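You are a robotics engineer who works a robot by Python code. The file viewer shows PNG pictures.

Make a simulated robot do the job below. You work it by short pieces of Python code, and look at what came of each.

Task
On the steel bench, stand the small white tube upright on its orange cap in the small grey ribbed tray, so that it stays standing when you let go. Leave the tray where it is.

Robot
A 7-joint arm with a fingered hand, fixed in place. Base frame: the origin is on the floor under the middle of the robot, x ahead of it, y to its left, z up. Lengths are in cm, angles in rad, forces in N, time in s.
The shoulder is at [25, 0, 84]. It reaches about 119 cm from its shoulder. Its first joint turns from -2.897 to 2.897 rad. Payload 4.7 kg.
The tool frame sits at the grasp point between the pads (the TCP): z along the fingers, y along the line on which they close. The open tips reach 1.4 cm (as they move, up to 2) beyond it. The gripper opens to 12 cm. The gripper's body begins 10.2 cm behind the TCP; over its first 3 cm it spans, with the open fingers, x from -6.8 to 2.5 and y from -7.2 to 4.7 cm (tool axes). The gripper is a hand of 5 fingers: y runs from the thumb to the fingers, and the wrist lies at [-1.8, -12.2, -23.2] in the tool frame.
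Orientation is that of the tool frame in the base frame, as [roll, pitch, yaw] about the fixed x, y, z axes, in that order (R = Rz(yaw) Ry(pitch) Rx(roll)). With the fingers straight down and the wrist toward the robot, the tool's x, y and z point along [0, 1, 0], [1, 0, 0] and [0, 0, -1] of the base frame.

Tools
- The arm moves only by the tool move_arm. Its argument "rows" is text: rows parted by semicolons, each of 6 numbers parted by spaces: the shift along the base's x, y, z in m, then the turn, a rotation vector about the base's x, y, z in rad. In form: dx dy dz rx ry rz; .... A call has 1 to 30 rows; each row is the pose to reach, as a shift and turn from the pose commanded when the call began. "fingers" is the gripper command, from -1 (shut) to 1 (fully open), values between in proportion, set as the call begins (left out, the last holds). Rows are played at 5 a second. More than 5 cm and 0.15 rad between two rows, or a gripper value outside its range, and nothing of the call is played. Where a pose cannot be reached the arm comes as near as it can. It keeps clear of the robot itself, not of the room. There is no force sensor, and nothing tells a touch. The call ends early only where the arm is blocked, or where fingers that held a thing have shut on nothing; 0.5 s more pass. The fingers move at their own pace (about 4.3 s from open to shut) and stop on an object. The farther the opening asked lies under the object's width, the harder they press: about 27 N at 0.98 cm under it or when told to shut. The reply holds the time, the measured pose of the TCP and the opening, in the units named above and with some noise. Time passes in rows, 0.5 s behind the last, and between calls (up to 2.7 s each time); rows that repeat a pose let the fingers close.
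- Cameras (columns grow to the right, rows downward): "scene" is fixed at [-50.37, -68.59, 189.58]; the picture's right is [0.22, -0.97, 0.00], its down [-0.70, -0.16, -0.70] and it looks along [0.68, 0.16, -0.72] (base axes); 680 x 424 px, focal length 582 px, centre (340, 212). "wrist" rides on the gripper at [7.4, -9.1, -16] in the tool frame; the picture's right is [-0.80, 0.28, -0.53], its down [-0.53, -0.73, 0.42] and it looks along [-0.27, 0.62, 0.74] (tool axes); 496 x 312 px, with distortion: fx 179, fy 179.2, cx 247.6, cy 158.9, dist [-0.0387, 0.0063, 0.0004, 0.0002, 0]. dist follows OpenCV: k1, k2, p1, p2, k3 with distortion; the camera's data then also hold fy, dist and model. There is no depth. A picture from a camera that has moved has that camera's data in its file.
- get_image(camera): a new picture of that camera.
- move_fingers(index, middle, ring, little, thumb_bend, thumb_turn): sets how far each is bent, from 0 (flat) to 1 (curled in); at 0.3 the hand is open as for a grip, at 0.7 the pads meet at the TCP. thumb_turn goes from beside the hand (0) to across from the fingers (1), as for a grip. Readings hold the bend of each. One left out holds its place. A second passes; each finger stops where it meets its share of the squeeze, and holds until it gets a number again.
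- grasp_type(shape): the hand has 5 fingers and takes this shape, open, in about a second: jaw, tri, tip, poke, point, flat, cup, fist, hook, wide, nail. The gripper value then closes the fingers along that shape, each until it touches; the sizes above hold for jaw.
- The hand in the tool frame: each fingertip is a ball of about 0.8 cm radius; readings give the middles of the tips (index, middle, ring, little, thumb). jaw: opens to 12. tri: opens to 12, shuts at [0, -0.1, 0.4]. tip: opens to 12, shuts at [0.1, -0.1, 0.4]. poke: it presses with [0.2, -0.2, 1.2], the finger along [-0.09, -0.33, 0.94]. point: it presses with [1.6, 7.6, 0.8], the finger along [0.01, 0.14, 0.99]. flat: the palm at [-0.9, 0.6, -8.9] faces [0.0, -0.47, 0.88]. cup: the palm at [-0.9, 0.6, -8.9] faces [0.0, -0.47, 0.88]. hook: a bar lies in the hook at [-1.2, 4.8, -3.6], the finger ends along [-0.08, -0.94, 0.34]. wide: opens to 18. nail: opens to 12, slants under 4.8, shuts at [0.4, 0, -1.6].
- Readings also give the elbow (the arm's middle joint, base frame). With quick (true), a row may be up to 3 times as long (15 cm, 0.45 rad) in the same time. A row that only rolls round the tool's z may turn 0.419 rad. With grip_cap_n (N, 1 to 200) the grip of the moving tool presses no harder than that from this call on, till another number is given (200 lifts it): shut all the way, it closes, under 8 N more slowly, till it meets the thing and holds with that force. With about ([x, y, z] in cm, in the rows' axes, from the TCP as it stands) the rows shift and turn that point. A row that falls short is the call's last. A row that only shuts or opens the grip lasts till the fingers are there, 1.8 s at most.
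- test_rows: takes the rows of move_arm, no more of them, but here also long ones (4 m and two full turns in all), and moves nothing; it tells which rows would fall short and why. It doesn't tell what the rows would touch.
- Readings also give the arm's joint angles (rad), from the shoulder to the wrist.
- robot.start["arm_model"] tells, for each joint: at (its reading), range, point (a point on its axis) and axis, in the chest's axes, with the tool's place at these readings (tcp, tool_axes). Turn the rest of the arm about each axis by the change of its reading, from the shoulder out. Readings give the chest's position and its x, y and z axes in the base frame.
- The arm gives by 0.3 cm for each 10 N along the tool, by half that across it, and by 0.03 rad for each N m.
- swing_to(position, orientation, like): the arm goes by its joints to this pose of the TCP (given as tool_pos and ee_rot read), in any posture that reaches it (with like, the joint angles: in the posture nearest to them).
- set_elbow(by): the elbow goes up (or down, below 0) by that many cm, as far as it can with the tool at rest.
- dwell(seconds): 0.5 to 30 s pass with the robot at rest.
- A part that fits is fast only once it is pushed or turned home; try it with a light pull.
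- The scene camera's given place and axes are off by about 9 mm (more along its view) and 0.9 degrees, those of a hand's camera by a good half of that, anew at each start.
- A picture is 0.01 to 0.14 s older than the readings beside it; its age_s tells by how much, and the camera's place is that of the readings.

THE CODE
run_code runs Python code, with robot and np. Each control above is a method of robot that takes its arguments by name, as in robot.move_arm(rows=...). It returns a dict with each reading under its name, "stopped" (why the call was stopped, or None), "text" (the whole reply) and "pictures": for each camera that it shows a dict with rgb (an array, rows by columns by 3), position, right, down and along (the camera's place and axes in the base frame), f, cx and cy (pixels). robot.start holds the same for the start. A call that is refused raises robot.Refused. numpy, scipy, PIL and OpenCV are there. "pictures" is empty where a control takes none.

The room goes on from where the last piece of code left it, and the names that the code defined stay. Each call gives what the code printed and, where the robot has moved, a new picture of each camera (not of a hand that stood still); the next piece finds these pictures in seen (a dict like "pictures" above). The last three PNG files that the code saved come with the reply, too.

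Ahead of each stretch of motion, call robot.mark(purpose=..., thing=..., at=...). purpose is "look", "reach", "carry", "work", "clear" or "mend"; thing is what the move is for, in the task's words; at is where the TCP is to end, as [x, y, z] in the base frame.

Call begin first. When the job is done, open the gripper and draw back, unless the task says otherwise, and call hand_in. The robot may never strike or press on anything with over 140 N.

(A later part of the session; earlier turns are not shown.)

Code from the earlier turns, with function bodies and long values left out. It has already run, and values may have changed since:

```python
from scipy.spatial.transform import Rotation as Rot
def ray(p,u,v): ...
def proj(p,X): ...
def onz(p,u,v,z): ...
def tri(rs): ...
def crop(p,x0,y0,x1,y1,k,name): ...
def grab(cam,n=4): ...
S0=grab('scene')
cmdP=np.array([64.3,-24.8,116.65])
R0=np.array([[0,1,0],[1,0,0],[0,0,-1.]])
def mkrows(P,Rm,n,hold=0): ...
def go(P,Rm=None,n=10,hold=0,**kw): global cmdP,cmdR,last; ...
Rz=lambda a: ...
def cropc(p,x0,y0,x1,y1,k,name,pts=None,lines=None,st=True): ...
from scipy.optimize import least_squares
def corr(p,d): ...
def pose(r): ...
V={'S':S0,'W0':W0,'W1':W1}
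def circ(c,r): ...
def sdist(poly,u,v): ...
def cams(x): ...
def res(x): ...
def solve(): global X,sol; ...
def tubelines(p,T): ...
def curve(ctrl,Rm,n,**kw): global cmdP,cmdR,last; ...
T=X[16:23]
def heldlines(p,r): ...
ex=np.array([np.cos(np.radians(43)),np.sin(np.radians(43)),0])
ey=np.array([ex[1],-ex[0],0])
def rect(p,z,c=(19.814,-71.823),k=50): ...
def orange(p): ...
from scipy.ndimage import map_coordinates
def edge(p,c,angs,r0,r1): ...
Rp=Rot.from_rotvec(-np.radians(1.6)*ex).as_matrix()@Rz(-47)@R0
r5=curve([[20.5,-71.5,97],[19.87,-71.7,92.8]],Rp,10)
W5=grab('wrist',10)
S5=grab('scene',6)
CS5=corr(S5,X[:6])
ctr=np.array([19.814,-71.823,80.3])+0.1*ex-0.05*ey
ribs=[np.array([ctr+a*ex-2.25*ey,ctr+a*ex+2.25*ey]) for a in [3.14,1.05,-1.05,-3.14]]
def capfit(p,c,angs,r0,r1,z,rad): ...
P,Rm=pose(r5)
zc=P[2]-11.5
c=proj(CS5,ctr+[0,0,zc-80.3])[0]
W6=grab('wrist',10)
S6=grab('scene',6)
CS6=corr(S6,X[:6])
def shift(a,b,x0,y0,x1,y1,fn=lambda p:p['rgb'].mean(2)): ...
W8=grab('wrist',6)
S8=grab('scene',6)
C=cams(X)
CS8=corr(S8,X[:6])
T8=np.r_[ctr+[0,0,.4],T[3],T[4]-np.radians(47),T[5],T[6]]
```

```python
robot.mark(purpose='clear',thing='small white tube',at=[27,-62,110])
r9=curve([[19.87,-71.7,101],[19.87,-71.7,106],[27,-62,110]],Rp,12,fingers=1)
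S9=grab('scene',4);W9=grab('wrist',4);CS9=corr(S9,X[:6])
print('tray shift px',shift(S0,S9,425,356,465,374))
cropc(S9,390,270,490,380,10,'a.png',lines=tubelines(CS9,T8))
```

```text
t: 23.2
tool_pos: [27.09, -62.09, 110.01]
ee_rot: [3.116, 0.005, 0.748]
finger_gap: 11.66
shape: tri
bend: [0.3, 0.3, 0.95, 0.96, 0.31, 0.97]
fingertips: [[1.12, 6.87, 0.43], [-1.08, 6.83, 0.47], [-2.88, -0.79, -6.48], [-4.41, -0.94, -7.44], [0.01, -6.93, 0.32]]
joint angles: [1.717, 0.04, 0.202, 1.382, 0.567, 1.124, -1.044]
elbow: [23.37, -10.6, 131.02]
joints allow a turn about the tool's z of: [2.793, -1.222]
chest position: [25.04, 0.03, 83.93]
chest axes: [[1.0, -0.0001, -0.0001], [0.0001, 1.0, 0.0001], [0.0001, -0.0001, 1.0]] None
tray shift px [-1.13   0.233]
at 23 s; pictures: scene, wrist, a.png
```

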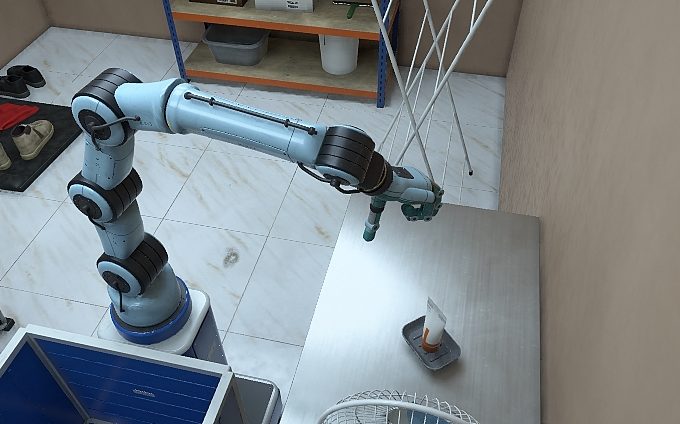

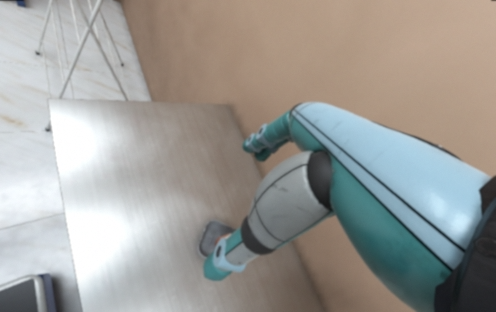

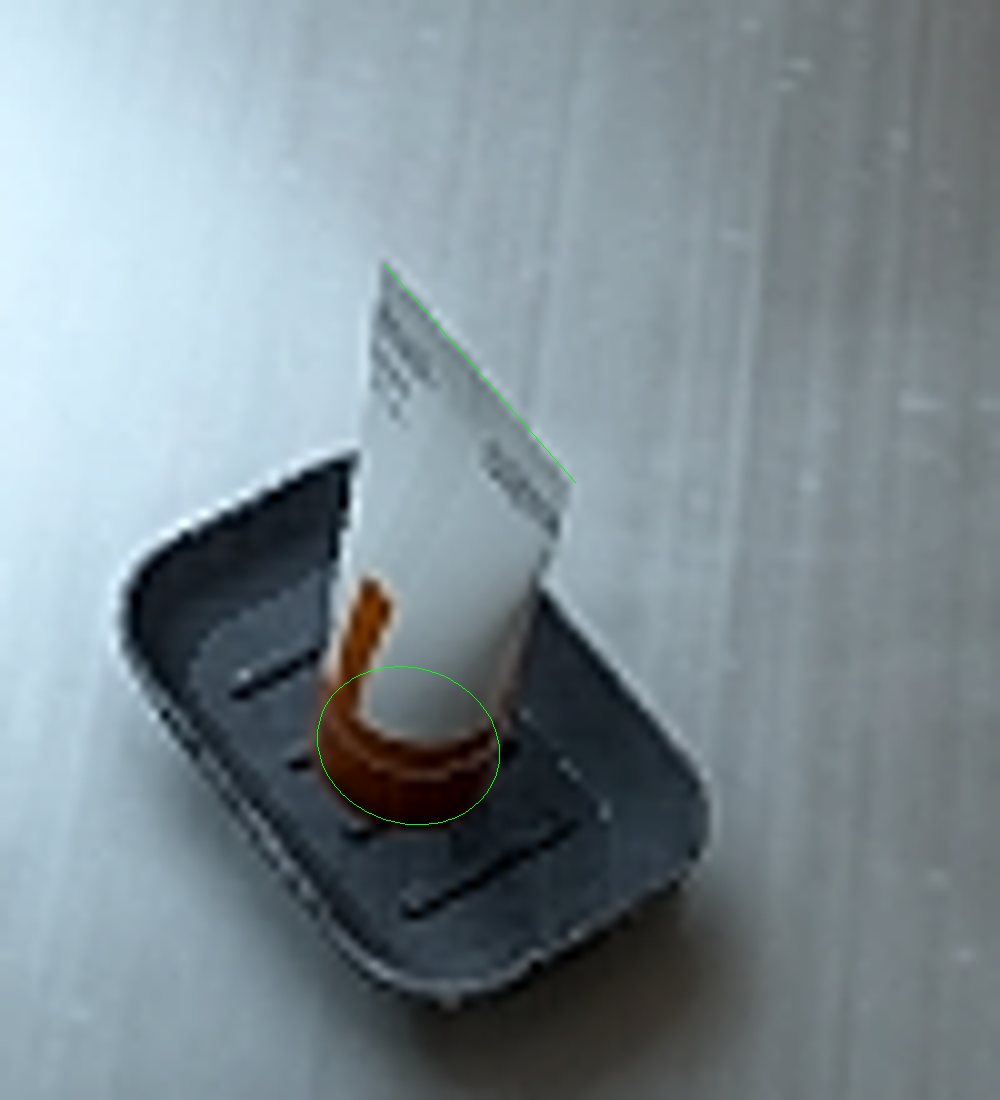

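Request:
hand_in()

```text
Handed in.
```

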